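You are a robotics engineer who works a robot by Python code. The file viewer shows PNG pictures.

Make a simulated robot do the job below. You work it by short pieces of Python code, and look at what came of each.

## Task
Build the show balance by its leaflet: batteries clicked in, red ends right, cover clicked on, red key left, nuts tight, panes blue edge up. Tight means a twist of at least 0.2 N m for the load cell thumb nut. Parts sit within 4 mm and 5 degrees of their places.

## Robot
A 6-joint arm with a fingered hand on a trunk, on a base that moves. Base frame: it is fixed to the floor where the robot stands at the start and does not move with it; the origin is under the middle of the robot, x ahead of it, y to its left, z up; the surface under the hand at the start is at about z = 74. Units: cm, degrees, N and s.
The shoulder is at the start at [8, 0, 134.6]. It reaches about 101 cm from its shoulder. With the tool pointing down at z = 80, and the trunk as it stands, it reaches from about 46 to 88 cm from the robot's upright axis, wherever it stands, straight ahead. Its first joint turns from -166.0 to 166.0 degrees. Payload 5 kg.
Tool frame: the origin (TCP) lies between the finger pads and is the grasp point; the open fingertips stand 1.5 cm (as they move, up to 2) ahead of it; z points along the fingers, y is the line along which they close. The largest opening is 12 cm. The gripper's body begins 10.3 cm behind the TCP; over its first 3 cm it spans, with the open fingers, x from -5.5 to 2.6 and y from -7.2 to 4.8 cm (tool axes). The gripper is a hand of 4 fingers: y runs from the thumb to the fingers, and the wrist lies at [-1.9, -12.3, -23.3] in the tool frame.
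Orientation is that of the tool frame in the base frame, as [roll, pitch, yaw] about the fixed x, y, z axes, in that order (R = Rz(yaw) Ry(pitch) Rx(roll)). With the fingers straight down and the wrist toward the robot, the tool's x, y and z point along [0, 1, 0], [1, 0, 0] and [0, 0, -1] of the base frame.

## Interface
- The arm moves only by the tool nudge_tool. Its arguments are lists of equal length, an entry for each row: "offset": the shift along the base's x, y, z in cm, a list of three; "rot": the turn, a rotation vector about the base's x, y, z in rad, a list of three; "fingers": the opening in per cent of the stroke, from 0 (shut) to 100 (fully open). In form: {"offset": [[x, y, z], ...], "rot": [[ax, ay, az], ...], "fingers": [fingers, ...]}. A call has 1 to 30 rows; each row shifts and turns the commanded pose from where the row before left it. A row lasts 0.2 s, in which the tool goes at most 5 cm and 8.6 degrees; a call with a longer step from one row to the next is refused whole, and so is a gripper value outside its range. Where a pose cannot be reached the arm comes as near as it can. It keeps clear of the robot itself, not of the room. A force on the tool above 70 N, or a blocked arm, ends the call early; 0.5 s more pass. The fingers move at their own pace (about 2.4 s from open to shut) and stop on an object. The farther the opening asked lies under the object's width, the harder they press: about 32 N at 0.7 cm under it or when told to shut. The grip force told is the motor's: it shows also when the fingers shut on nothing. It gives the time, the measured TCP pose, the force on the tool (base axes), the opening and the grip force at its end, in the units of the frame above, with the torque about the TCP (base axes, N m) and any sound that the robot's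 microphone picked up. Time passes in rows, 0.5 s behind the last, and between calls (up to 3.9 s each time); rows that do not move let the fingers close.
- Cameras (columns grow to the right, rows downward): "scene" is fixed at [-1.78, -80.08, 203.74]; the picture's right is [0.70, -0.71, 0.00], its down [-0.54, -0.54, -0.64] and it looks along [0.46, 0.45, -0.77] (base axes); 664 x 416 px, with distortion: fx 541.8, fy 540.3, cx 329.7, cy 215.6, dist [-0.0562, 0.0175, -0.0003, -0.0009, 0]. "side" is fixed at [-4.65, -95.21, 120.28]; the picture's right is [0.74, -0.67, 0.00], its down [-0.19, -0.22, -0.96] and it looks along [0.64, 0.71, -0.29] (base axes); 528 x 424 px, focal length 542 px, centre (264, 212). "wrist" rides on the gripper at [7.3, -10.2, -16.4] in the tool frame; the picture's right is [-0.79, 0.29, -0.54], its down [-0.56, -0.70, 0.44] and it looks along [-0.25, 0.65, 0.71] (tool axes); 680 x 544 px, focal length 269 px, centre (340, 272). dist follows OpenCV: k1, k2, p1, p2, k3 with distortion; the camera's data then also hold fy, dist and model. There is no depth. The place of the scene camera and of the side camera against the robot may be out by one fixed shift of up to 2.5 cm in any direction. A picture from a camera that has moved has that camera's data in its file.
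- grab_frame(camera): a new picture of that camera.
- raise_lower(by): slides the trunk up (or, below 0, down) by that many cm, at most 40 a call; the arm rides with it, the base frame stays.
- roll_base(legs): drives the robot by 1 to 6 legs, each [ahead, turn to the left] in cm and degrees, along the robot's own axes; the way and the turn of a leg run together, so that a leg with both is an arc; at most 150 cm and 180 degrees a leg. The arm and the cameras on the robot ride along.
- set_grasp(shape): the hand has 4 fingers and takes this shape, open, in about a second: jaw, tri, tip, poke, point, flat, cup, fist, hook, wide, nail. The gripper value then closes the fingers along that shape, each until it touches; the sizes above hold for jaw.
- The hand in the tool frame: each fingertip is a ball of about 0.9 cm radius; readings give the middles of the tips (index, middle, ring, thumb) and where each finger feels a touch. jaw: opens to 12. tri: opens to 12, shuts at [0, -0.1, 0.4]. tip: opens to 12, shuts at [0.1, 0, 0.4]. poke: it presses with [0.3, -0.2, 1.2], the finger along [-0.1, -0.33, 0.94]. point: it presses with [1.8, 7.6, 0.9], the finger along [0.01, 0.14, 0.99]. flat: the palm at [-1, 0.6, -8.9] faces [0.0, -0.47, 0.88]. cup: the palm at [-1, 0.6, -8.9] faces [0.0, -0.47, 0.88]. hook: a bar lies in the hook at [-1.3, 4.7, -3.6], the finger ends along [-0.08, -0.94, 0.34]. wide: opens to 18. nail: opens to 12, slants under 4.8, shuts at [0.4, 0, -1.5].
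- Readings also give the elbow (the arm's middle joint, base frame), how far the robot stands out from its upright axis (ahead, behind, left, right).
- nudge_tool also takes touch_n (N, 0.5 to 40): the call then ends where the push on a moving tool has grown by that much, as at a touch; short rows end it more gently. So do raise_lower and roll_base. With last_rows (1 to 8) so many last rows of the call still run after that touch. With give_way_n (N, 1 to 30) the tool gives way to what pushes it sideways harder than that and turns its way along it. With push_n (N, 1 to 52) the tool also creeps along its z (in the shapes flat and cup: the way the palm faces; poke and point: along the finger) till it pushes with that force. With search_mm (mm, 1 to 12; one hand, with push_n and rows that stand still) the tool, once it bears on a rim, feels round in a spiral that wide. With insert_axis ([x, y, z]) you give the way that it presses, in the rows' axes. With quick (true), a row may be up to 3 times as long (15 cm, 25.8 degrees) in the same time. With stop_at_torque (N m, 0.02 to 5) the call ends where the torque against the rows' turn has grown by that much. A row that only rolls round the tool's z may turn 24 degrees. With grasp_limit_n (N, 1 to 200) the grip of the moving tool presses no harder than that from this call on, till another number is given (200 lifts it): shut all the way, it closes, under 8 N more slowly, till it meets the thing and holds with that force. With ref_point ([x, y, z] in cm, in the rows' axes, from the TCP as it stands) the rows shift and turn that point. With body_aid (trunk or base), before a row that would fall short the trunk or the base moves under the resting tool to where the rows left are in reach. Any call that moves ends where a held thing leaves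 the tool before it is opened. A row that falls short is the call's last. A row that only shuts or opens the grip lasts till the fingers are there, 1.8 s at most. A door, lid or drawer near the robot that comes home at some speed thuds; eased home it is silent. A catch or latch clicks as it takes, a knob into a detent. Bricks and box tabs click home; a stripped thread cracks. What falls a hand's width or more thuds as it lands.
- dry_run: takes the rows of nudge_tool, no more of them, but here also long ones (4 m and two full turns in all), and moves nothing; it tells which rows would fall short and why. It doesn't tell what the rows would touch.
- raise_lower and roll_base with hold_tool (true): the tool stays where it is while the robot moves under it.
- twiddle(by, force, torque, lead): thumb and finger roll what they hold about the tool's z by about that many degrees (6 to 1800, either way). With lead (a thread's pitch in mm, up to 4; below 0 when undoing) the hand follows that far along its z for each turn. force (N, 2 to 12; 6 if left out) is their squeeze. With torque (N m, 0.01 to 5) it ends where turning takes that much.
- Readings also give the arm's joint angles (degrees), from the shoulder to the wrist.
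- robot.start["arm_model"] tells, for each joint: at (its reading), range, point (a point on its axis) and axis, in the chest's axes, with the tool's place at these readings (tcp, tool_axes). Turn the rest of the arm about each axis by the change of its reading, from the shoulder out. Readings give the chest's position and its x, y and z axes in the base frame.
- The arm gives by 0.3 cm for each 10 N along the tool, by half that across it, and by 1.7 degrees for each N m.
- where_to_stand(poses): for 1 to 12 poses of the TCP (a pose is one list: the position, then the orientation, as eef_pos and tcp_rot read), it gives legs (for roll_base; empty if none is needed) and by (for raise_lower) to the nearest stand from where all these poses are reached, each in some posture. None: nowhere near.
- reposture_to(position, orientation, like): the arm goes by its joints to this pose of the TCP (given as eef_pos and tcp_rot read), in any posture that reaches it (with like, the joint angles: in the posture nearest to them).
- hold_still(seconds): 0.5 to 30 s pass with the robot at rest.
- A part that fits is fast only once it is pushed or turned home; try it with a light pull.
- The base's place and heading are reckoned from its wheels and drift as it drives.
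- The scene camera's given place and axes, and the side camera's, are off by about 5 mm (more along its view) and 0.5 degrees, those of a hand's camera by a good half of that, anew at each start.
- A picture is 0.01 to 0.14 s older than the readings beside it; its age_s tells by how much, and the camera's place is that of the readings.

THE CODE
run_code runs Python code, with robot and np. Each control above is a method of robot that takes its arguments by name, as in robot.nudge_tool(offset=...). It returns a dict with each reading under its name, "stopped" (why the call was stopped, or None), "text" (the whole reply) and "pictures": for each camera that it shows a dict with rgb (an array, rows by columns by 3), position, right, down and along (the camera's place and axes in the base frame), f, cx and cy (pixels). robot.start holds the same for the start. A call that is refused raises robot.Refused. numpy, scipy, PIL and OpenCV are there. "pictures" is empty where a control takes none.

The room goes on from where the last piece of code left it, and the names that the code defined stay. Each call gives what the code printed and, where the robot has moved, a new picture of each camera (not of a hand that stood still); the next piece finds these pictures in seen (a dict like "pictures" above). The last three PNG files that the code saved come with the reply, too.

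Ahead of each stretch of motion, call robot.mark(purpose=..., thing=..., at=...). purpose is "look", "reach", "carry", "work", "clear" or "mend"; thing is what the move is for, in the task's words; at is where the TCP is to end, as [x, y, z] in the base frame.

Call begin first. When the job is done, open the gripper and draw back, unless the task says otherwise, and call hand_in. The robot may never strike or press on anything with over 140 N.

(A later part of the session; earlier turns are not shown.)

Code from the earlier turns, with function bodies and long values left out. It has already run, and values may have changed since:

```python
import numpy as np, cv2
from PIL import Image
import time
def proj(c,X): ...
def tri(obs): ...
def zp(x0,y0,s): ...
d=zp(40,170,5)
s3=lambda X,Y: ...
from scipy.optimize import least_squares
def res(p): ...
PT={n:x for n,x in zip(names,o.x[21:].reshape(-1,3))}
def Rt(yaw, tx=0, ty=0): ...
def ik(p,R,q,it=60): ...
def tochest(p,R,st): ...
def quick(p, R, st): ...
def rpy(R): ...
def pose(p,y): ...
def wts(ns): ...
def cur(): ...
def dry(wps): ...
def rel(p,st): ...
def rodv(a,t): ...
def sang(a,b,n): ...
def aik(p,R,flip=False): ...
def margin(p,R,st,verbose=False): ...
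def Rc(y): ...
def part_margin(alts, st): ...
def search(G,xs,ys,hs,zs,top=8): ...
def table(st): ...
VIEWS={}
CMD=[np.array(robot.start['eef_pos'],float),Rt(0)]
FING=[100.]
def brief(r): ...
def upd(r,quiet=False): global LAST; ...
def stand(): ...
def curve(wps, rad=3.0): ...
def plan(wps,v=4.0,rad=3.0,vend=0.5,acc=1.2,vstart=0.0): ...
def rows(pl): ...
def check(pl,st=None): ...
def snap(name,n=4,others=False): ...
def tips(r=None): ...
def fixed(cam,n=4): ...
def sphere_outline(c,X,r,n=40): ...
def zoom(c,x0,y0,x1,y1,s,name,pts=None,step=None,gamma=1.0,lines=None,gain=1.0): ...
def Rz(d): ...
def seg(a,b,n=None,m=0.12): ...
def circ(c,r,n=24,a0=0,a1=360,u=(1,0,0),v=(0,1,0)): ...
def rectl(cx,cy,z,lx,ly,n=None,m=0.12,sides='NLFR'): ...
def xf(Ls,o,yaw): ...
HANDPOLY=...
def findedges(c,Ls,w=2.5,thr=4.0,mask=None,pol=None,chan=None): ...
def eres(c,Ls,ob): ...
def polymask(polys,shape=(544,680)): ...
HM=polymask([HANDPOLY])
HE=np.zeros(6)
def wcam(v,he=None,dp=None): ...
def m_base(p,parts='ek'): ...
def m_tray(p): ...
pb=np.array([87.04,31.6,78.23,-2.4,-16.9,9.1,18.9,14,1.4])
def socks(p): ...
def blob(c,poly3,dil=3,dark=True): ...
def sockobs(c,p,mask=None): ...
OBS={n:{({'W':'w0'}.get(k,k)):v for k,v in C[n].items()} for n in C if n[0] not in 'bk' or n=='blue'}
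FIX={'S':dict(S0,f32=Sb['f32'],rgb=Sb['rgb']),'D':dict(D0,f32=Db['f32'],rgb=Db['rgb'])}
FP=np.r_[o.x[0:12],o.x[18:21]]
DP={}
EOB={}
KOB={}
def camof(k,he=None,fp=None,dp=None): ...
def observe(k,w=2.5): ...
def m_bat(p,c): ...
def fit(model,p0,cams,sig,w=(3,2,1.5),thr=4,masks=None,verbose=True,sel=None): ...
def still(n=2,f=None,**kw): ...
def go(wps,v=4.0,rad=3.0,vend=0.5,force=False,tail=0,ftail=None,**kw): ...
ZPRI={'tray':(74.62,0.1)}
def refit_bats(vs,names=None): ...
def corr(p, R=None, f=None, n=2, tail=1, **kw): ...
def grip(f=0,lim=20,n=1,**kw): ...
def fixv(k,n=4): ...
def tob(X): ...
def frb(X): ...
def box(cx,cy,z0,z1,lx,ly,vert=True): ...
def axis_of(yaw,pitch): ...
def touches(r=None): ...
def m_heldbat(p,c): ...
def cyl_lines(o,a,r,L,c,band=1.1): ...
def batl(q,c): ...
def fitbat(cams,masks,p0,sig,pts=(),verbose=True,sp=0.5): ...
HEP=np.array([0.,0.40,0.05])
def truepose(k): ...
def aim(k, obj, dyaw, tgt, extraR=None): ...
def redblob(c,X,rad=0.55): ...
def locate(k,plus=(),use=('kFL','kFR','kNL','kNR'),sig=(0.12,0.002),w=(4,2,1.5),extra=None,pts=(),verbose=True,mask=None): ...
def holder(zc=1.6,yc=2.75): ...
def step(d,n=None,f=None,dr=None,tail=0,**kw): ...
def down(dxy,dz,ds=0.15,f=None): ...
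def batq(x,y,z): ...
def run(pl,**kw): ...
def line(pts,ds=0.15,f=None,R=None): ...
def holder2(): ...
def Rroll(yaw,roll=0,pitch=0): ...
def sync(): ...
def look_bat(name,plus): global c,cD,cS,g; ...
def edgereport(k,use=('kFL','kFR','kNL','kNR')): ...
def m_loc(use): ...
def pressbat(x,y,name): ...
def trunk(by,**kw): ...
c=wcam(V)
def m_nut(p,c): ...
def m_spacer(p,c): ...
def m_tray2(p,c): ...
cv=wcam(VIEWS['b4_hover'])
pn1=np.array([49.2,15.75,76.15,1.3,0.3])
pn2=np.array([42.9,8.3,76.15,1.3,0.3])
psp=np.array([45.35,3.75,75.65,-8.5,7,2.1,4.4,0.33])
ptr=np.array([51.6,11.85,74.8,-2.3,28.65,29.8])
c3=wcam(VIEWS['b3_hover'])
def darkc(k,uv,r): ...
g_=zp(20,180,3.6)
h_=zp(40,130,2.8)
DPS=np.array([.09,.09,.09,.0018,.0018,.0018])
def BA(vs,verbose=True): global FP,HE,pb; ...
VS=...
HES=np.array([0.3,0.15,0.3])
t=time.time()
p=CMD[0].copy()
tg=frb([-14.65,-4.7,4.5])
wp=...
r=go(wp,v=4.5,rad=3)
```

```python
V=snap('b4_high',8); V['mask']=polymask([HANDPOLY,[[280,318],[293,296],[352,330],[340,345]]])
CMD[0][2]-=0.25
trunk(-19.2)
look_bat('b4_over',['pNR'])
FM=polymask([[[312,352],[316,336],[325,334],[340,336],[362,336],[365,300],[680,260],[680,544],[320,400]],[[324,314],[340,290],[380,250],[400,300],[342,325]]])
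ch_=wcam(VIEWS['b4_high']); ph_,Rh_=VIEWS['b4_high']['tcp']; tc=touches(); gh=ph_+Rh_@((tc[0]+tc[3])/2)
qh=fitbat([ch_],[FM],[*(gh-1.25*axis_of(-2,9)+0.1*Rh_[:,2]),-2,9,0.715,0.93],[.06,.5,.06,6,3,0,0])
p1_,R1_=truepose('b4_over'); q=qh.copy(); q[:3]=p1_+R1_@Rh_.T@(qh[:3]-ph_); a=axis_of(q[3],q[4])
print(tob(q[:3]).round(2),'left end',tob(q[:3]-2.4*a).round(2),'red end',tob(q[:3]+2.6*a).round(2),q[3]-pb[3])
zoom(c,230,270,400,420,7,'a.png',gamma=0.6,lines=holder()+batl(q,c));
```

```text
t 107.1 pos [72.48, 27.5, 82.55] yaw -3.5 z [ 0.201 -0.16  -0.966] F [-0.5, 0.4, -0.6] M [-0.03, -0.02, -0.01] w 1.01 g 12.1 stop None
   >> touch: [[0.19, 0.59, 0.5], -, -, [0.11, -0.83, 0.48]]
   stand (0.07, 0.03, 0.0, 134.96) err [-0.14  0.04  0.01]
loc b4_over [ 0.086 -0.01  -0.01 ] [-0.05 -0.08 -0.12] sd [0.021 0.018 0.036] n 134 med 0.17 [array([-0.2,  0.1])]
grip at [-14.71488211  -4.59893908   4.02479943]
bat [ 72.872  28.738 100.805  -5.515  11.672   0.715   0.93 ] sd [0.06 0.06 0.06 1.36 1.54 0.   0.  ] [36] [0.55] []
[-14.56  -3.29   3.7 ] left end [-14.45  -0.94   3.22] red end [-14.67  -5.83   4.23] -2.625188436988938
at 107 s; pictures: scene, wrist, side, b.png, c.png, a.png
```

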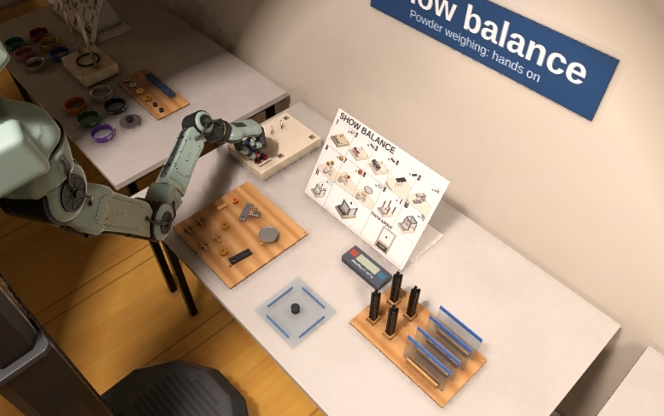

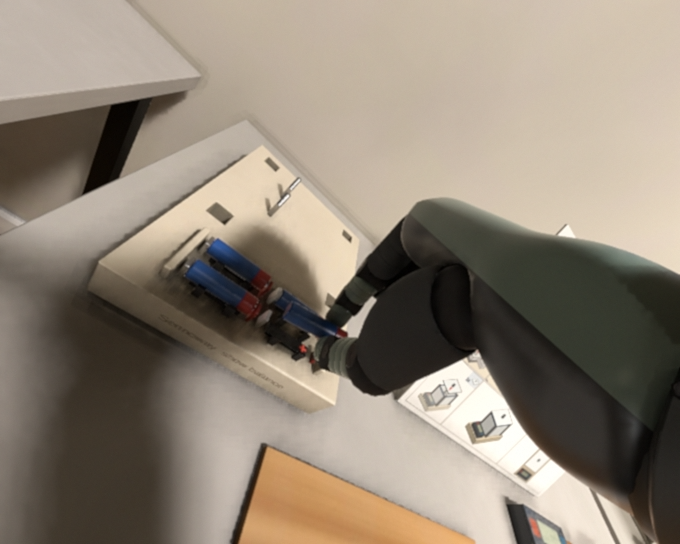

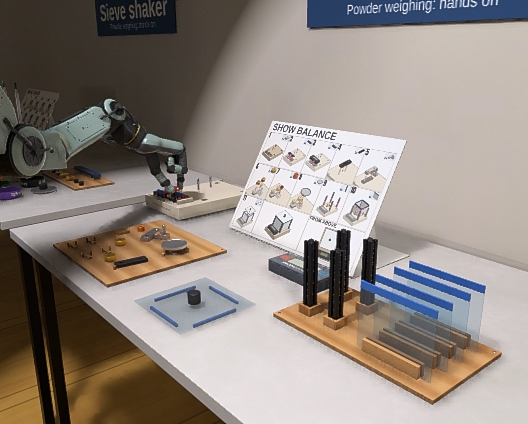

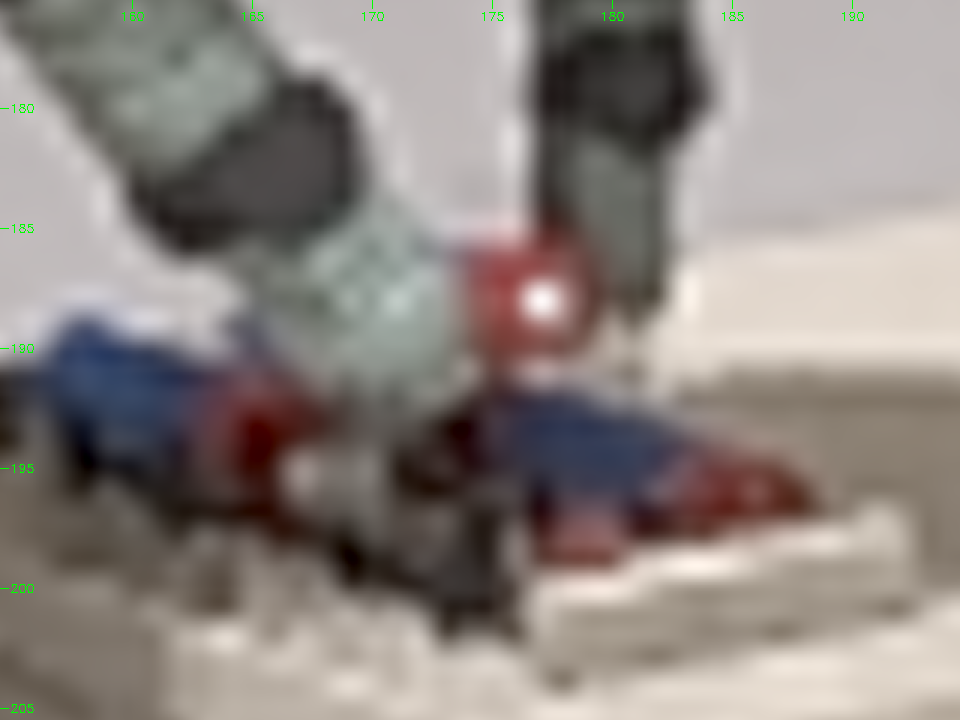

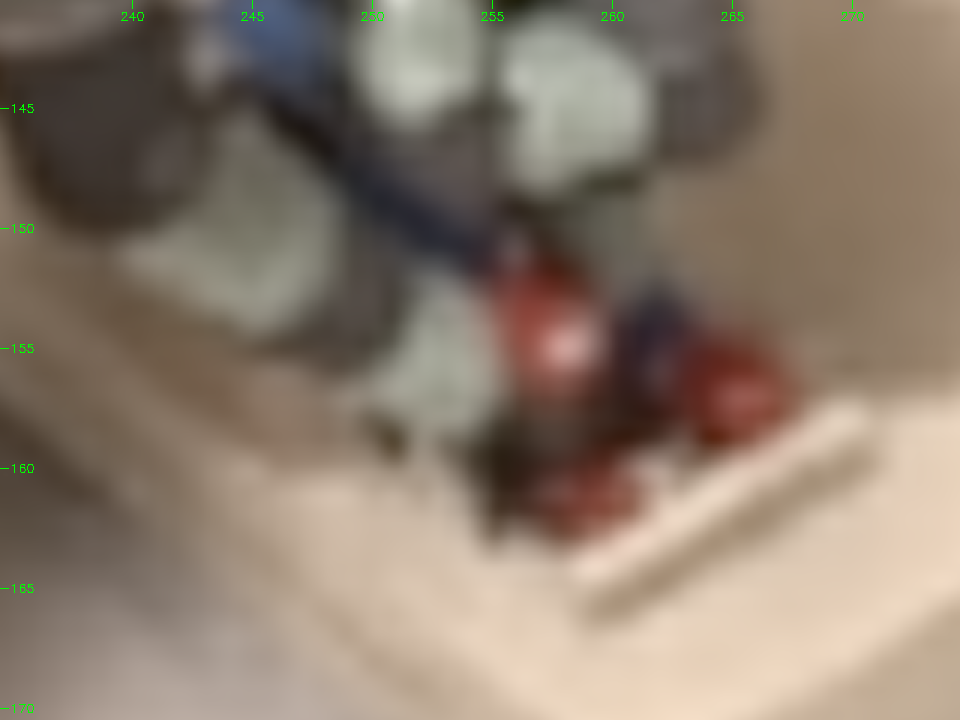

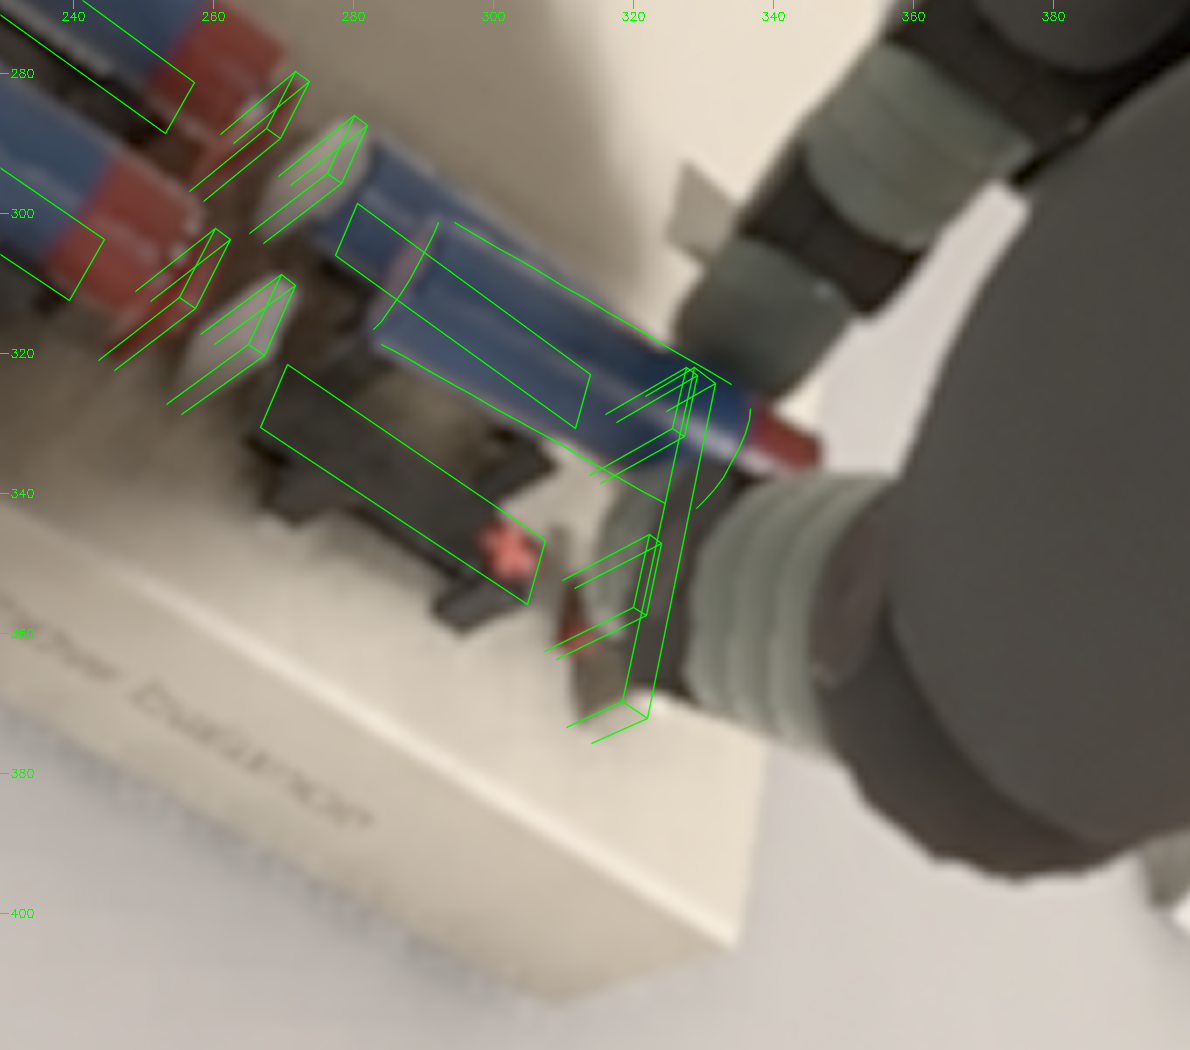

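```python
pl=step([0.12,-0.1,-0.9],n=2,dr=[0,0,1.5]); r=run(pl+[(pl[-1][0]+[0,0.02*k,-0.2*k],pl[-1][1],0) for k in(1,2,3,4)],touch_n=2.5)
assert not r['stopped']
r=run(line([[0.04,0.9,-0.1]],0.1),touch_n=1.5); print(tob(cur()[0]))
assert r['stopped']
r=run(step([0.05,-0.03,-0.9],n=8,dr=[7,0,0]),touch_n=3); print(r['fingertips'],tob(cur()[0]))
V=snap('b4_in',4); V['mask']=VIEWS['b2_rel']['mask']; c=locate('b4_in',[]); cD=fixv('D',3)
zoom(c,260,280,380,380,10,'a.png',gamma=0.6,lines=batl(batq(-14.5,-3.08,1.6),c));
zoom(cD,155,175,200,210,22,'b.png',gamma=0.7,step=5,lines=batl(batq(-14.5,-3.08,1.6),cD));
```

```text
t 108.6 pos [72.76, 27.37, 80.77] yaw -2.0 z [ 0.204 -0.159 -0.966] F [1.6, 0.0, 0.7] M [0.01, -0.01, 0.01] w 1.01 g 11.4 stop None
   >> touch: [[0.17, 0.66, 0.5], -, -, [0.12, -0.78, 0.43]]
   >> joints allow a turn about the tool's z of: [50.0, -110.0]
   cmd [72.74 27.44 80.84] err [ 0.02 -0.07 -0.07]
t 110.4 pos [72.69, 27.81, 80.78] yaw -2.0 z [ 0.204 -0.159 -0.966] F [0.5, -1.1, 0.8] M [-0.01, 0.02, -0.01] w 1.01 g 12.1 stop stopped in row 6: the force on the tool changed by as much as was asked; the commanded pose now lies on the row's line, as far along as the tool got
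   >> touch: [[0.22, 0.66, 0.48], -, -, [0.05, -0.85, 0.51]]
   >> joints allow a turn about the tool's z of: [50.0, -110.0]
   >> stopped in row 6: the force on the tool changed by as much as was asked; the commanded pose now lies on the row's line, as far along as the tool got
[-14.59941312  -4.34843553   2.78508969]
t 112.1 pos [72.65, 27.67, 80.47] yaw -3.0 z [ 0.204 -0.089 -0.975] F [-0.5, -1.5, 0.7] M [0.0, 0.01, -0.01] w 1.02 g 12.3 stop stopped in row 6: the force on the tool changed by as much as was asked; the commanded pose now lies on the row's line, as far along as the tool got
   >> touch: [[0.21, 0.76, 0.54], -, -, [0.17, -0.72, 0.54]]
   >> joints allow a turn about the tool's z of: [60.0, -110.0]
   >> stopped in row 6: the force on the tool changed by as much as was asked; the commanded pose now lies on the row's line, as far along as the tool got
[[0.24, 1.26, 0.43], [-1.11, -0.23, -6.96], [-3.46, -0.48, -7.81], [-0.01, -1.48, 0.34]] [-14.63230405  -4.49027412   2.47508969]
loc b4_in [-0.041 -0.084 -0.052] [ 0.01 -0.05 -0.11] sd [0.039 0.024 0.053] n 124 med 0.18 []
at 112 s; pictures: scene, wrist, side, a.png, b.png
```

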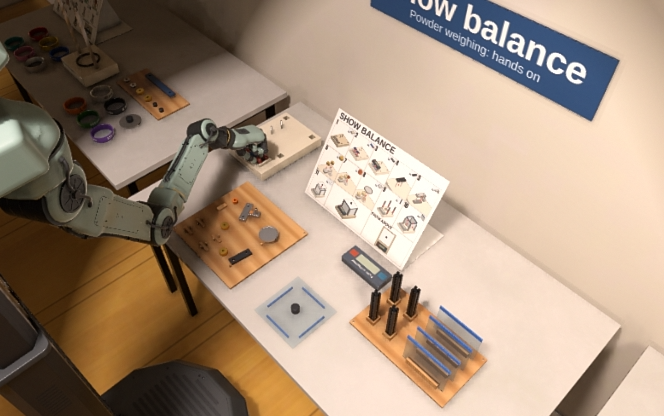

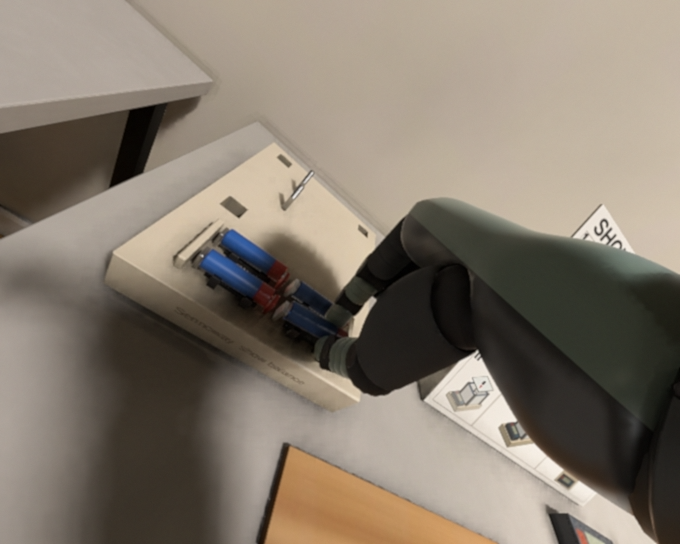

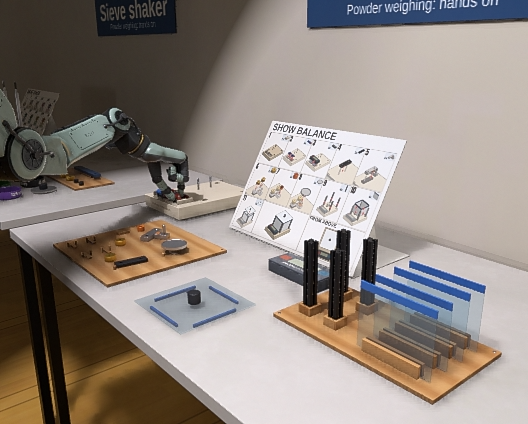

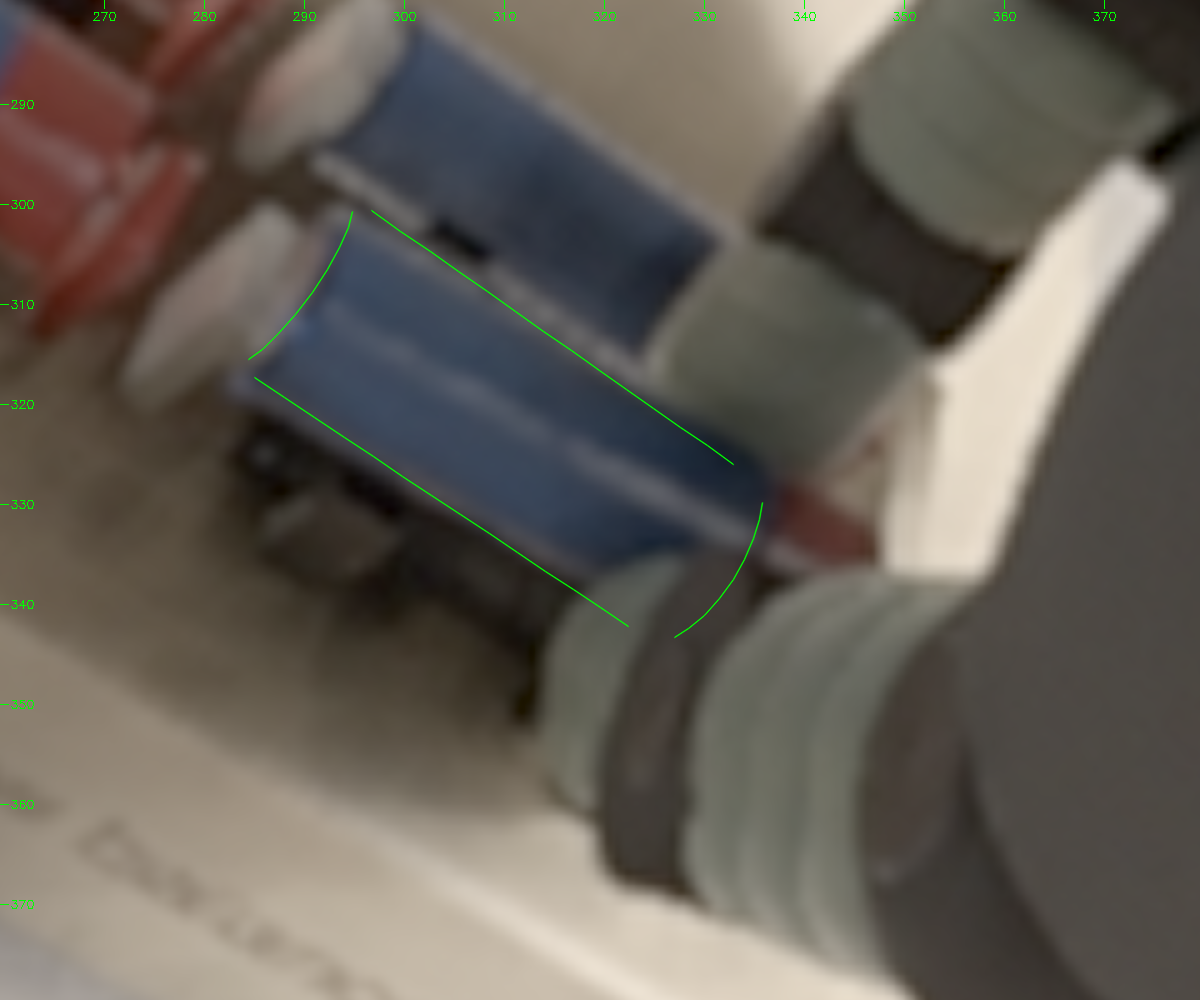

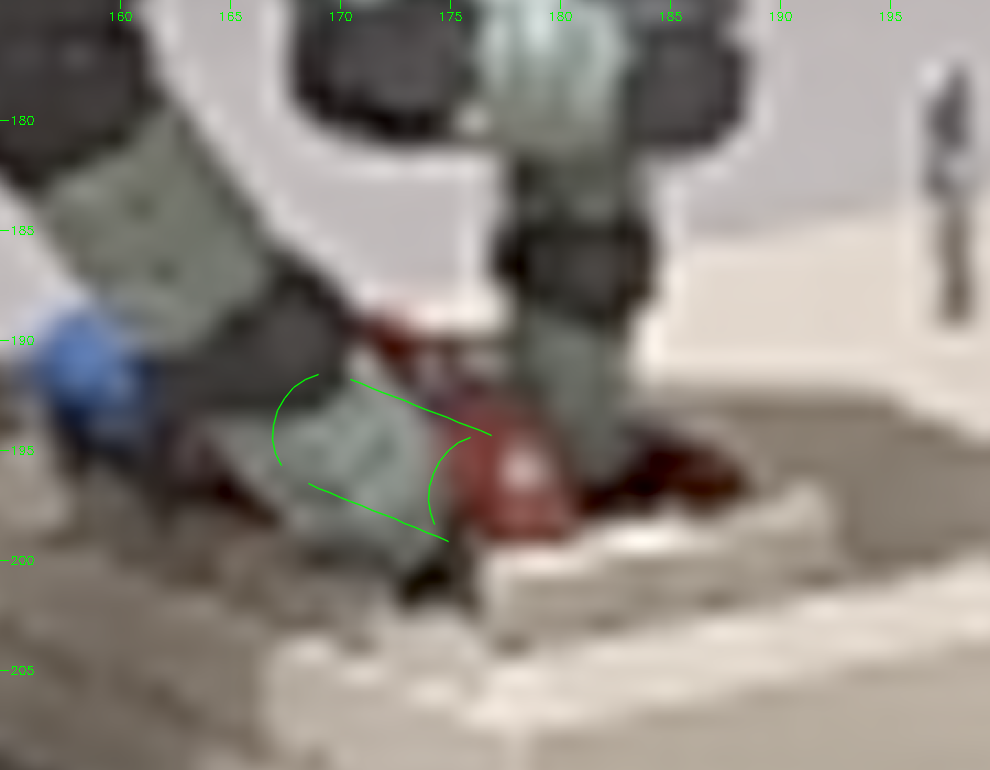

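```python
r=still(2,17); sync()
pressbat(-14.5,-3.25,'fourth battery')
```

```text
t 113.6 pos [72.52, 27.77, 80.44] yaw -3.1 z [ 0.201 -0.079 -0.976] F [-3.0, 0.0, -0.6] M [0.0, 0.0, 0.02] w 2.06 g 0.1 stop None
   >> mean force: [-0.88, -1.25, 0.61]
   >> touch: [[0.53, 2.04, 1.39], -, -, -]
   >> joints allow a turn about the tool's z of: [60.0, -110.0]
rows 6 min margin 24.5 at 4; every row is in reach
t 115.7 pos [73.26, 28.44, 82.23] yaw -3.0 z [ 0.001 -0.007 -1.   ] F [-0.6, 0.1, -0.4] M [0.02, 0.01, -0.01] w 0.01 g 8.3 stop None
   >> joints allow a turn about the tool's z of: [50.0, -90.0]
   cmd [73.02 28.44 82.19] err [ 0.24 -0.    0.04]
t 119.0 pos [73.35, 28.55, 80.97] yaw -3.0 z [ 0.001 -0.005 -1.   ] F [-0.9, -0.4, 4.9] M [0.01, 0.04, 0.0] w 0.01 g 5.5 stop stopped in row 14: the force on the tool changed by as much as was asked; the commanded pose now lies on the row's line, as far along as the tool got
   >> joints allow a turn about the tool's z of: [50.0, -80.0]
   >> heard: snap
   >> stopped in row 14: the force on the tool changed by as much as was asked; the commanded pose now lies on the row's line, as far along as the tool got
[[0.27, 0.52, 0.55], [-1.1, -0.4, -6.3], [-3.29, -0.69, -7.15], [-0.18, -0.9, 0.33]] [-13.97756005  -3.57610221   2.97508969]
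at 119 s; pictures: scene, wrist, side, a.png, b.png
```

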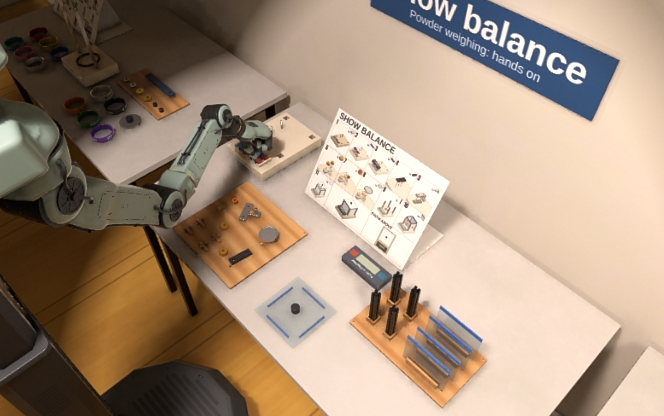

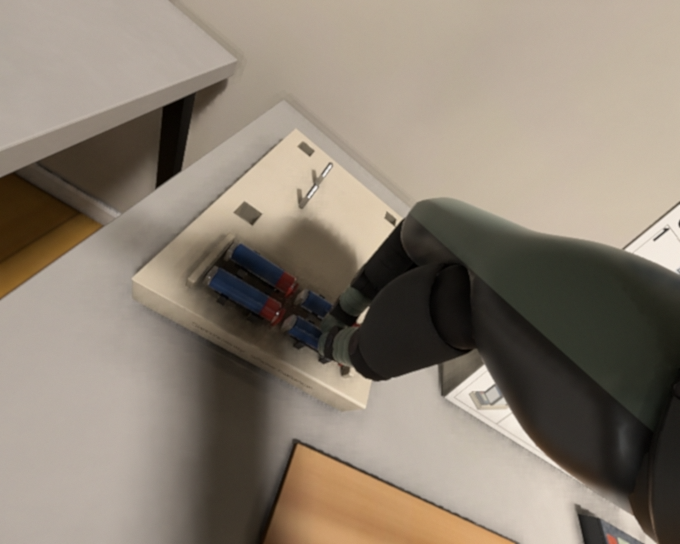

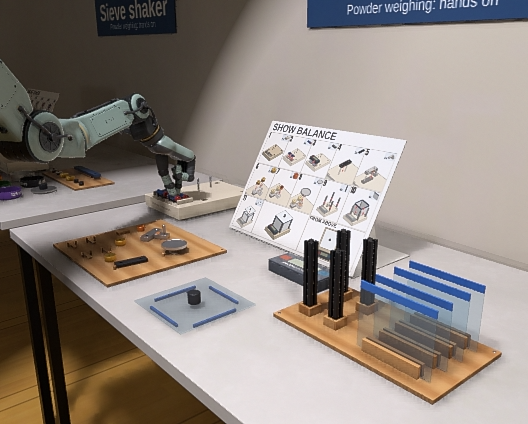

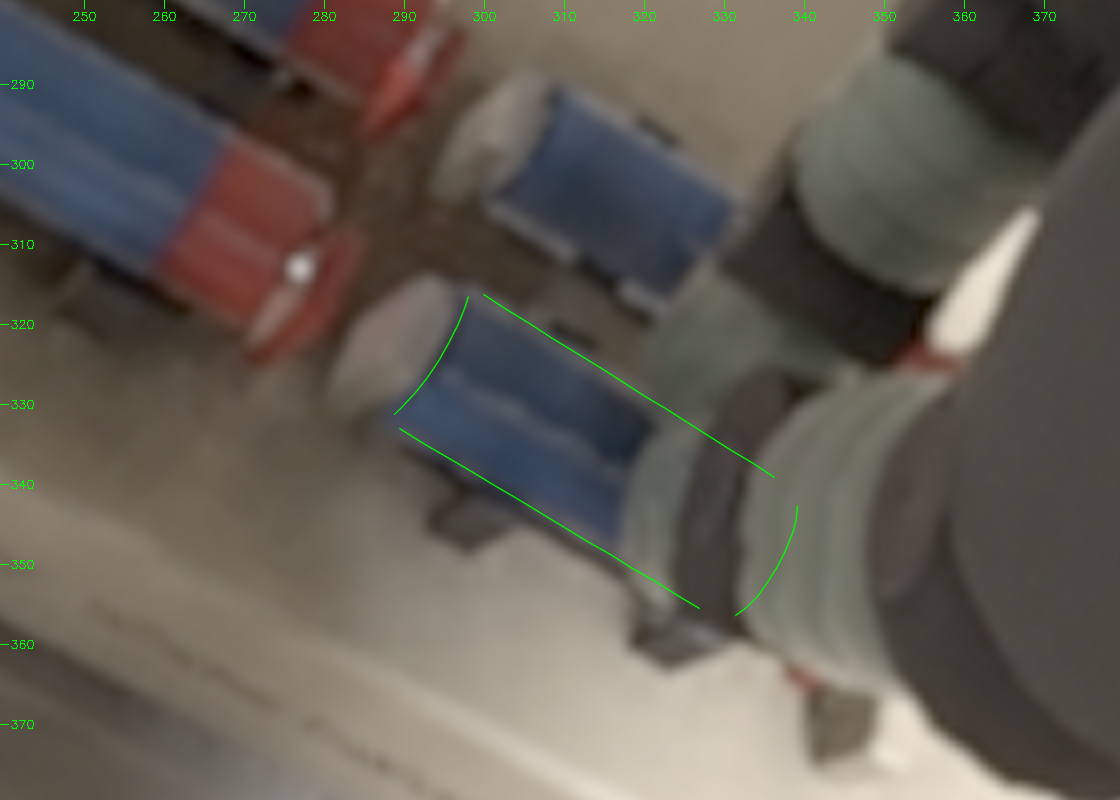

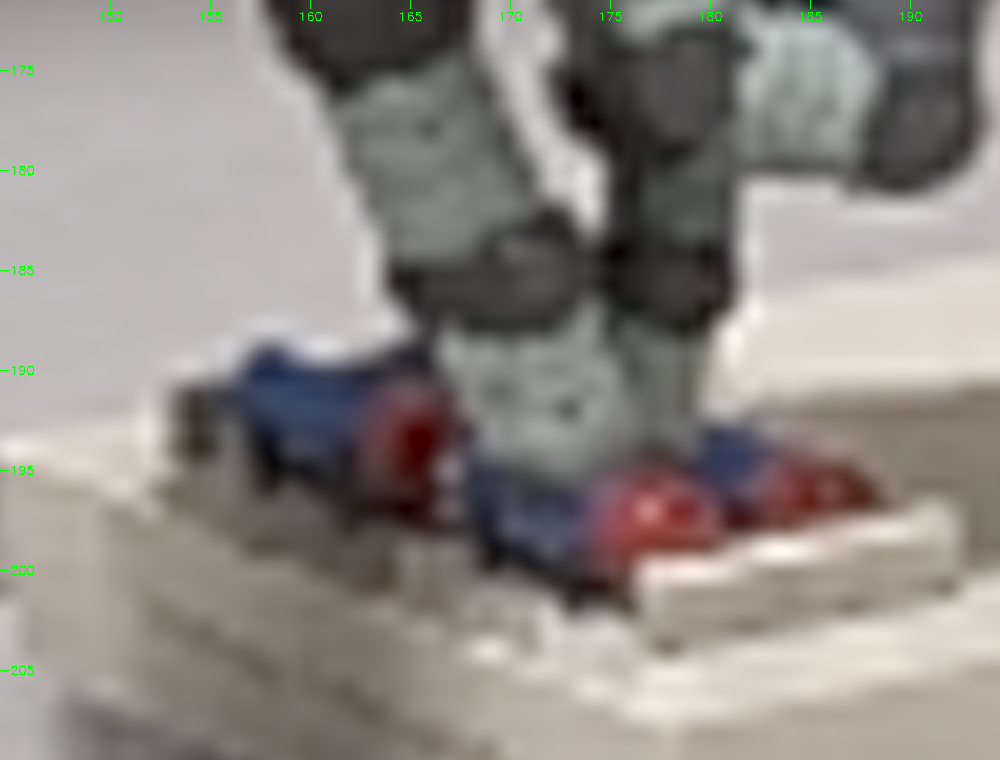

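```python
def m_cover(p,c=None,bottom=True):
    x,y,z,yaw,W,L,H=p[:7]; Ls=rectl(0,0,0,W,L,n=14,m=0.08)
    if bottom and c is not None:
        cl=(c['position']-[x,y,z])@Rz(yaw)
        sides=''.join(s for s,ok in(('N',cl[0]<-W/2),('F',cl[0]>W/2),('L',cl[1]>L/2),('R',cl[1]<-L/2)) if ok)
        Ls+=rectl(0,0,-H,W,L,n=14,m=0.08,sides=sides)
    return xf(Ls,[x,y,z],yaw)
cS,cD,cw0=camof('S'),camof('D'),camof('w0')
DM=polymask([[[300,225],[380,225],[380,330],[300,330]]],(424,528))
print(PT['red'],PT['blue'])
pc=fit(m_cover,[68.1,-25,76.75,-1.8,6,14.6,2.5],[cS,cD,cw0],[.4,.4,.3,2,.4,.5,.3],masks=[None,DM,None])
im=[zoom(cS,330,235,400,300,9,None,lines=m_cover(pc,cS)),zoom(cD,260,240,330,305,9,None,lines=m_cover(pc,cD)),zoom(cw0,435,388,505,453,9,None,lines=m_cover(pc,cw0))]
Image.fromarray(np.hstack(im)).save('a.png')
robot.mark(purpose='reach',thing='cover',at=[float(pc[0].round(1)),float(pc[1].round(1)),76.1])
go([(CMD[0]+[-0.3,-0.2,2.5],Rt(-2.8),10),(CMD[0]+[-3,-5,6.5],Rt(-2.8),25)],v=3)
r=upd(robot.set_grasp(shape='tri')); FING[0]=100; print(r['fingertips']); sync()
r=go([((66,5,88),Rt(-2),85),((67,-19,85),Rt(-2),70),((pc[0],pc[1]+0.1,80.5),Rt(pc[3]),68)],v=4.5,tail=1); print(r['fingertips'])
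V=snap('cov_hover',6); c=wcam(V)
zoom(c,200,220,480,470,4.5,'b.png',gamma=0.7,lines=m_cover(pc,c));
```

```text
[ 68.74243506 -19.3285484   76.81211347] [ 68.44201172 -30.4500277   76.74688522]
fit [ 67.99  -24.835  76.743  -2.297   5.656  14.535   2.389] sd [0.02  0.016 0.017 0.22  0.038 0.034 0.031] n [75, 35, 80] med [0.19, 0.25, 0.2]
rows 6 min margin 23.4 at 0; every row is in reach
t 120.7 pos [70.11, 23.42, 87.08] yaw -2.5 z [-0.002  0.004 -1.   ] F [-0.7, 0.4, -0.5] M [-0.03, 0.0, -0.03] w 2.4 g 0.1 stop None
   >> joints allow a turn about the tool's z of: [90.0, -120.0]
   cmd [70.35 23.55 87.47] err [-0.24 -0.13 -0.39]
t 121.6 pos [70.13, 23.44, 87.07] yaw -2.5 z [-0.002  0.002 -1.   ] F [-1.1, 0.9, -0.3] M [0.01, -0.01, 0.03] w 11.12 g 0.1 stop None
[[1.1, 6.75, 0.46], [-1.17, 6.07, 0.64], [-3.24, -0.85, -6.58], [-0.02, -6.76, 0.2]]
rows 16 min margin 27.5 at 6; every row is in reach
t 125.1 pos [68.16, -24.73, 80.43] yaw -2.3 z [ 0.     0.003 -1.   ] F [-0.3, -0.9, 0.2] M [0.03, 0.01, -0.01] w 8.25 g 0.1 stop None
   >> joints allow a turn about the tool's z of: [120.0, -70.0]
   cmd [ 67.99 -24.73  80.5 ] err [ 0.17  0.   -0.07]
[[1.07, 4.95, 0.59], [-1.13, 4.96, 0.5], [-3.29, -0.77, -6.5], [0.03, -5.09, 0.37]]
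at 125 s; pictures: scene, wrist, side, a.png, b.png
```

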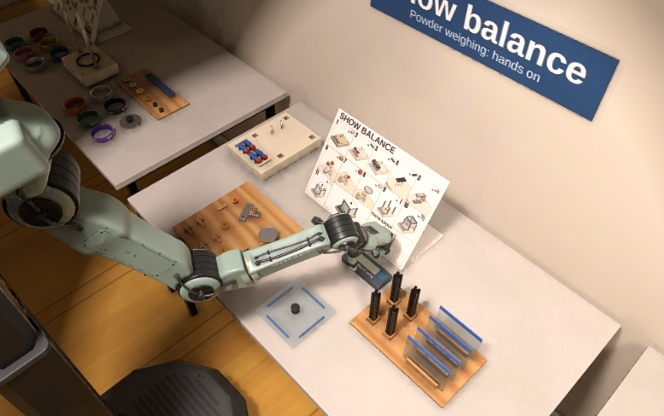

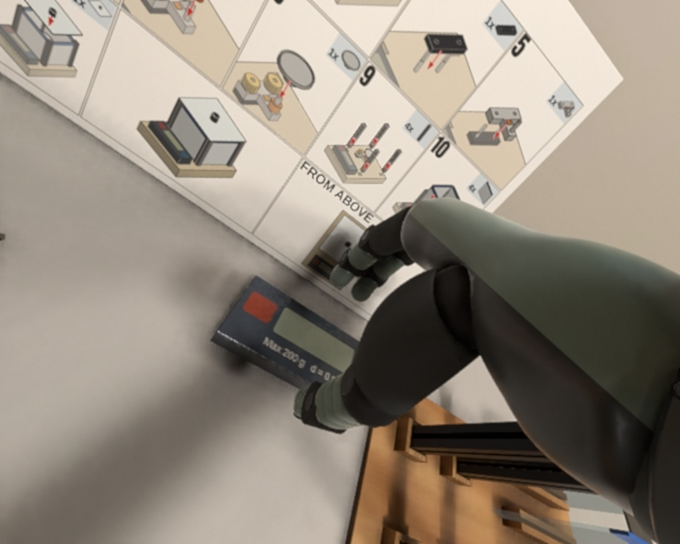

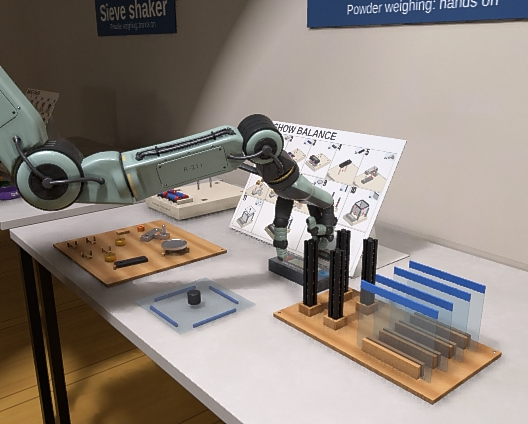

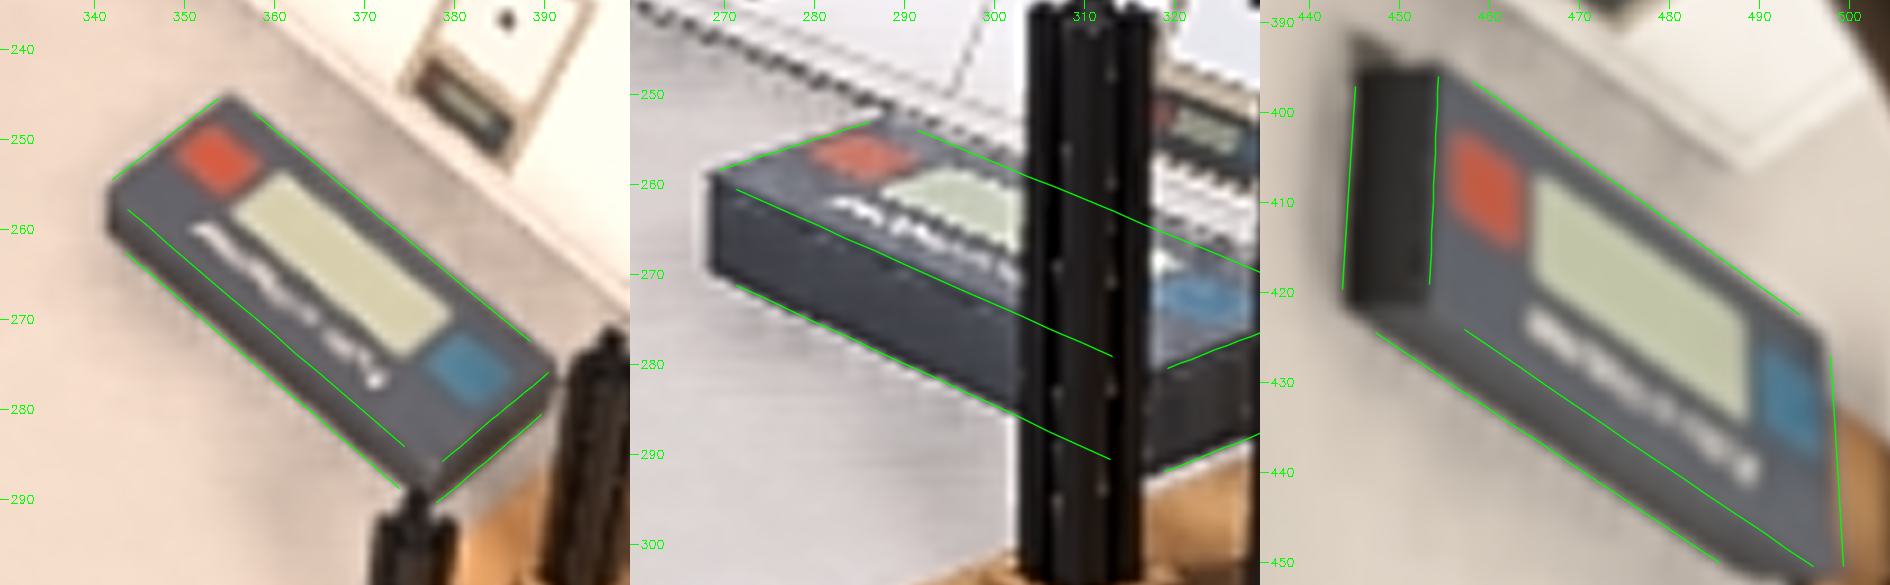

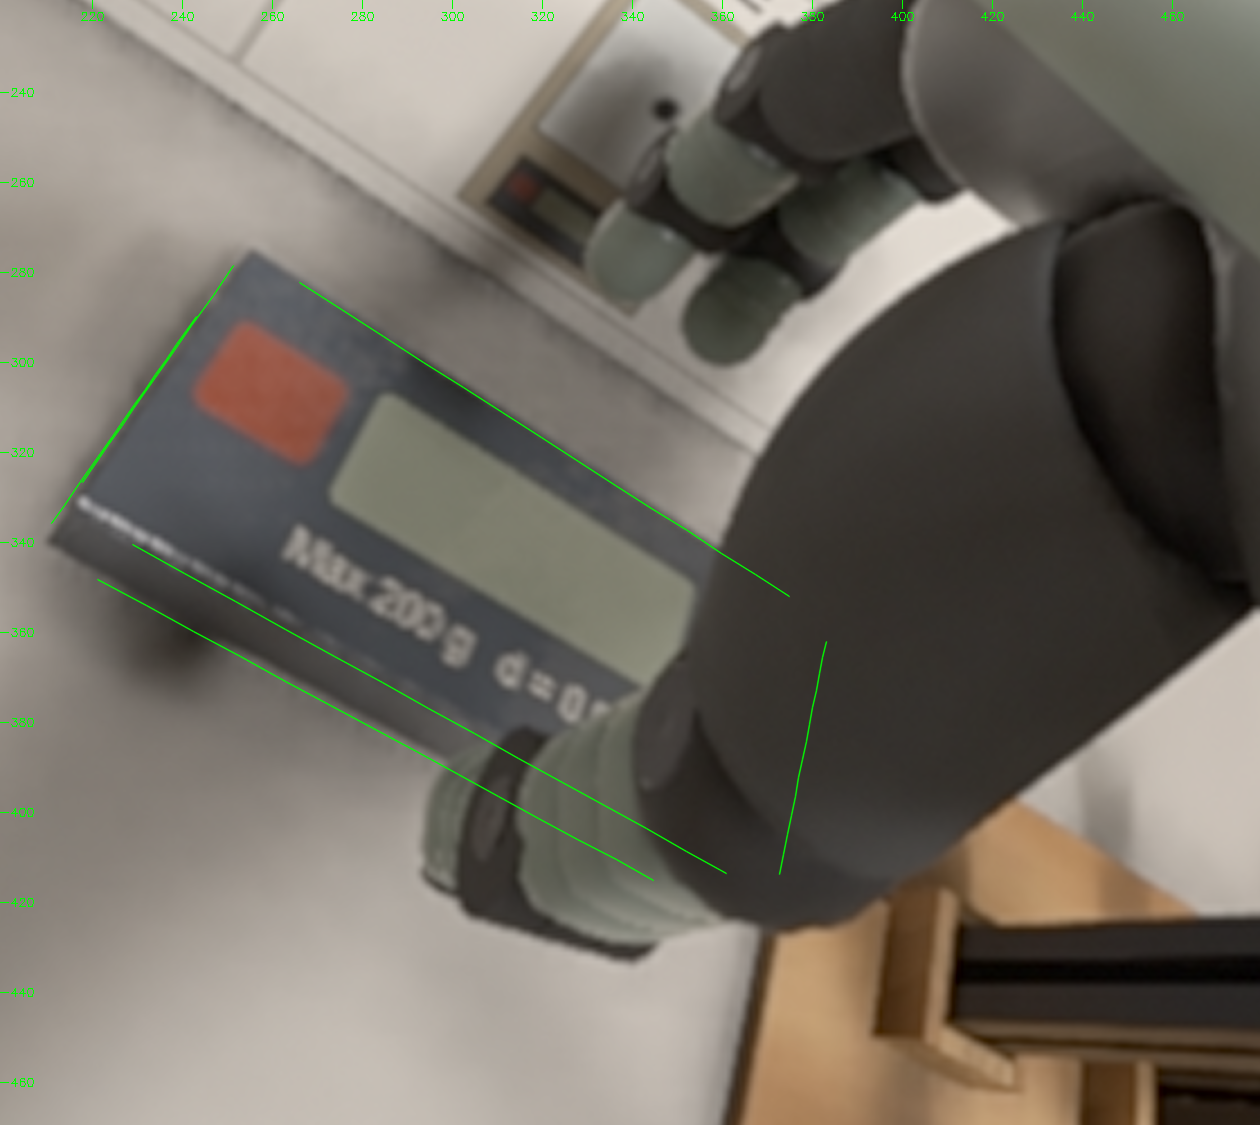

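```python
V=snap('cov_hover',12); c=wcam(V)
LA=tri([(camof('S'),339,107.5),(camof('D'),271.8,120.3)])[0]; LB=tri([(camof('S'),449.5,181.7),(camof('D'),406.5,140)])[0]; LC=tri([(camof('S'),304.5,191.5),(camof('D'),228.3,227.5)])[0]
def leaf(c,u0,u1,v0,v1,sc=2200):
    w,h=int((u1-u0)*sc),int((v1-v0)*sc*0.72); uu,vv=np.meshgrid(np.linspace(u0,u1,w),np.linspace(v0,v1,h))
    X=LA+uu[...,None]*(LB-LA)+vv[...,None]*(LC-LA); q=proj(c,X.reshape(-1,3)).reshape(h,w,2).astype(np.float32)
    return np.clip(cv2.remap(c['f32'],q[...,0],q[...,1],cv2.INTER_CUBIC)*1.15,0,255).astype(np.uint8)
Image.fromarray(leaf(c,0.38,1,0.08,0.72,2400)).save('a.png')
Image.fromarray(leaf(c,0,0.62,0.4,1.0,2400)).save('b.png')
Image.fromarray(leaf(camof('b3_hover'),0,1,0.05,0.72,1700)).save('c.png')
```

```text
at 125 s; pictures: a.png, b.png, c.png
```

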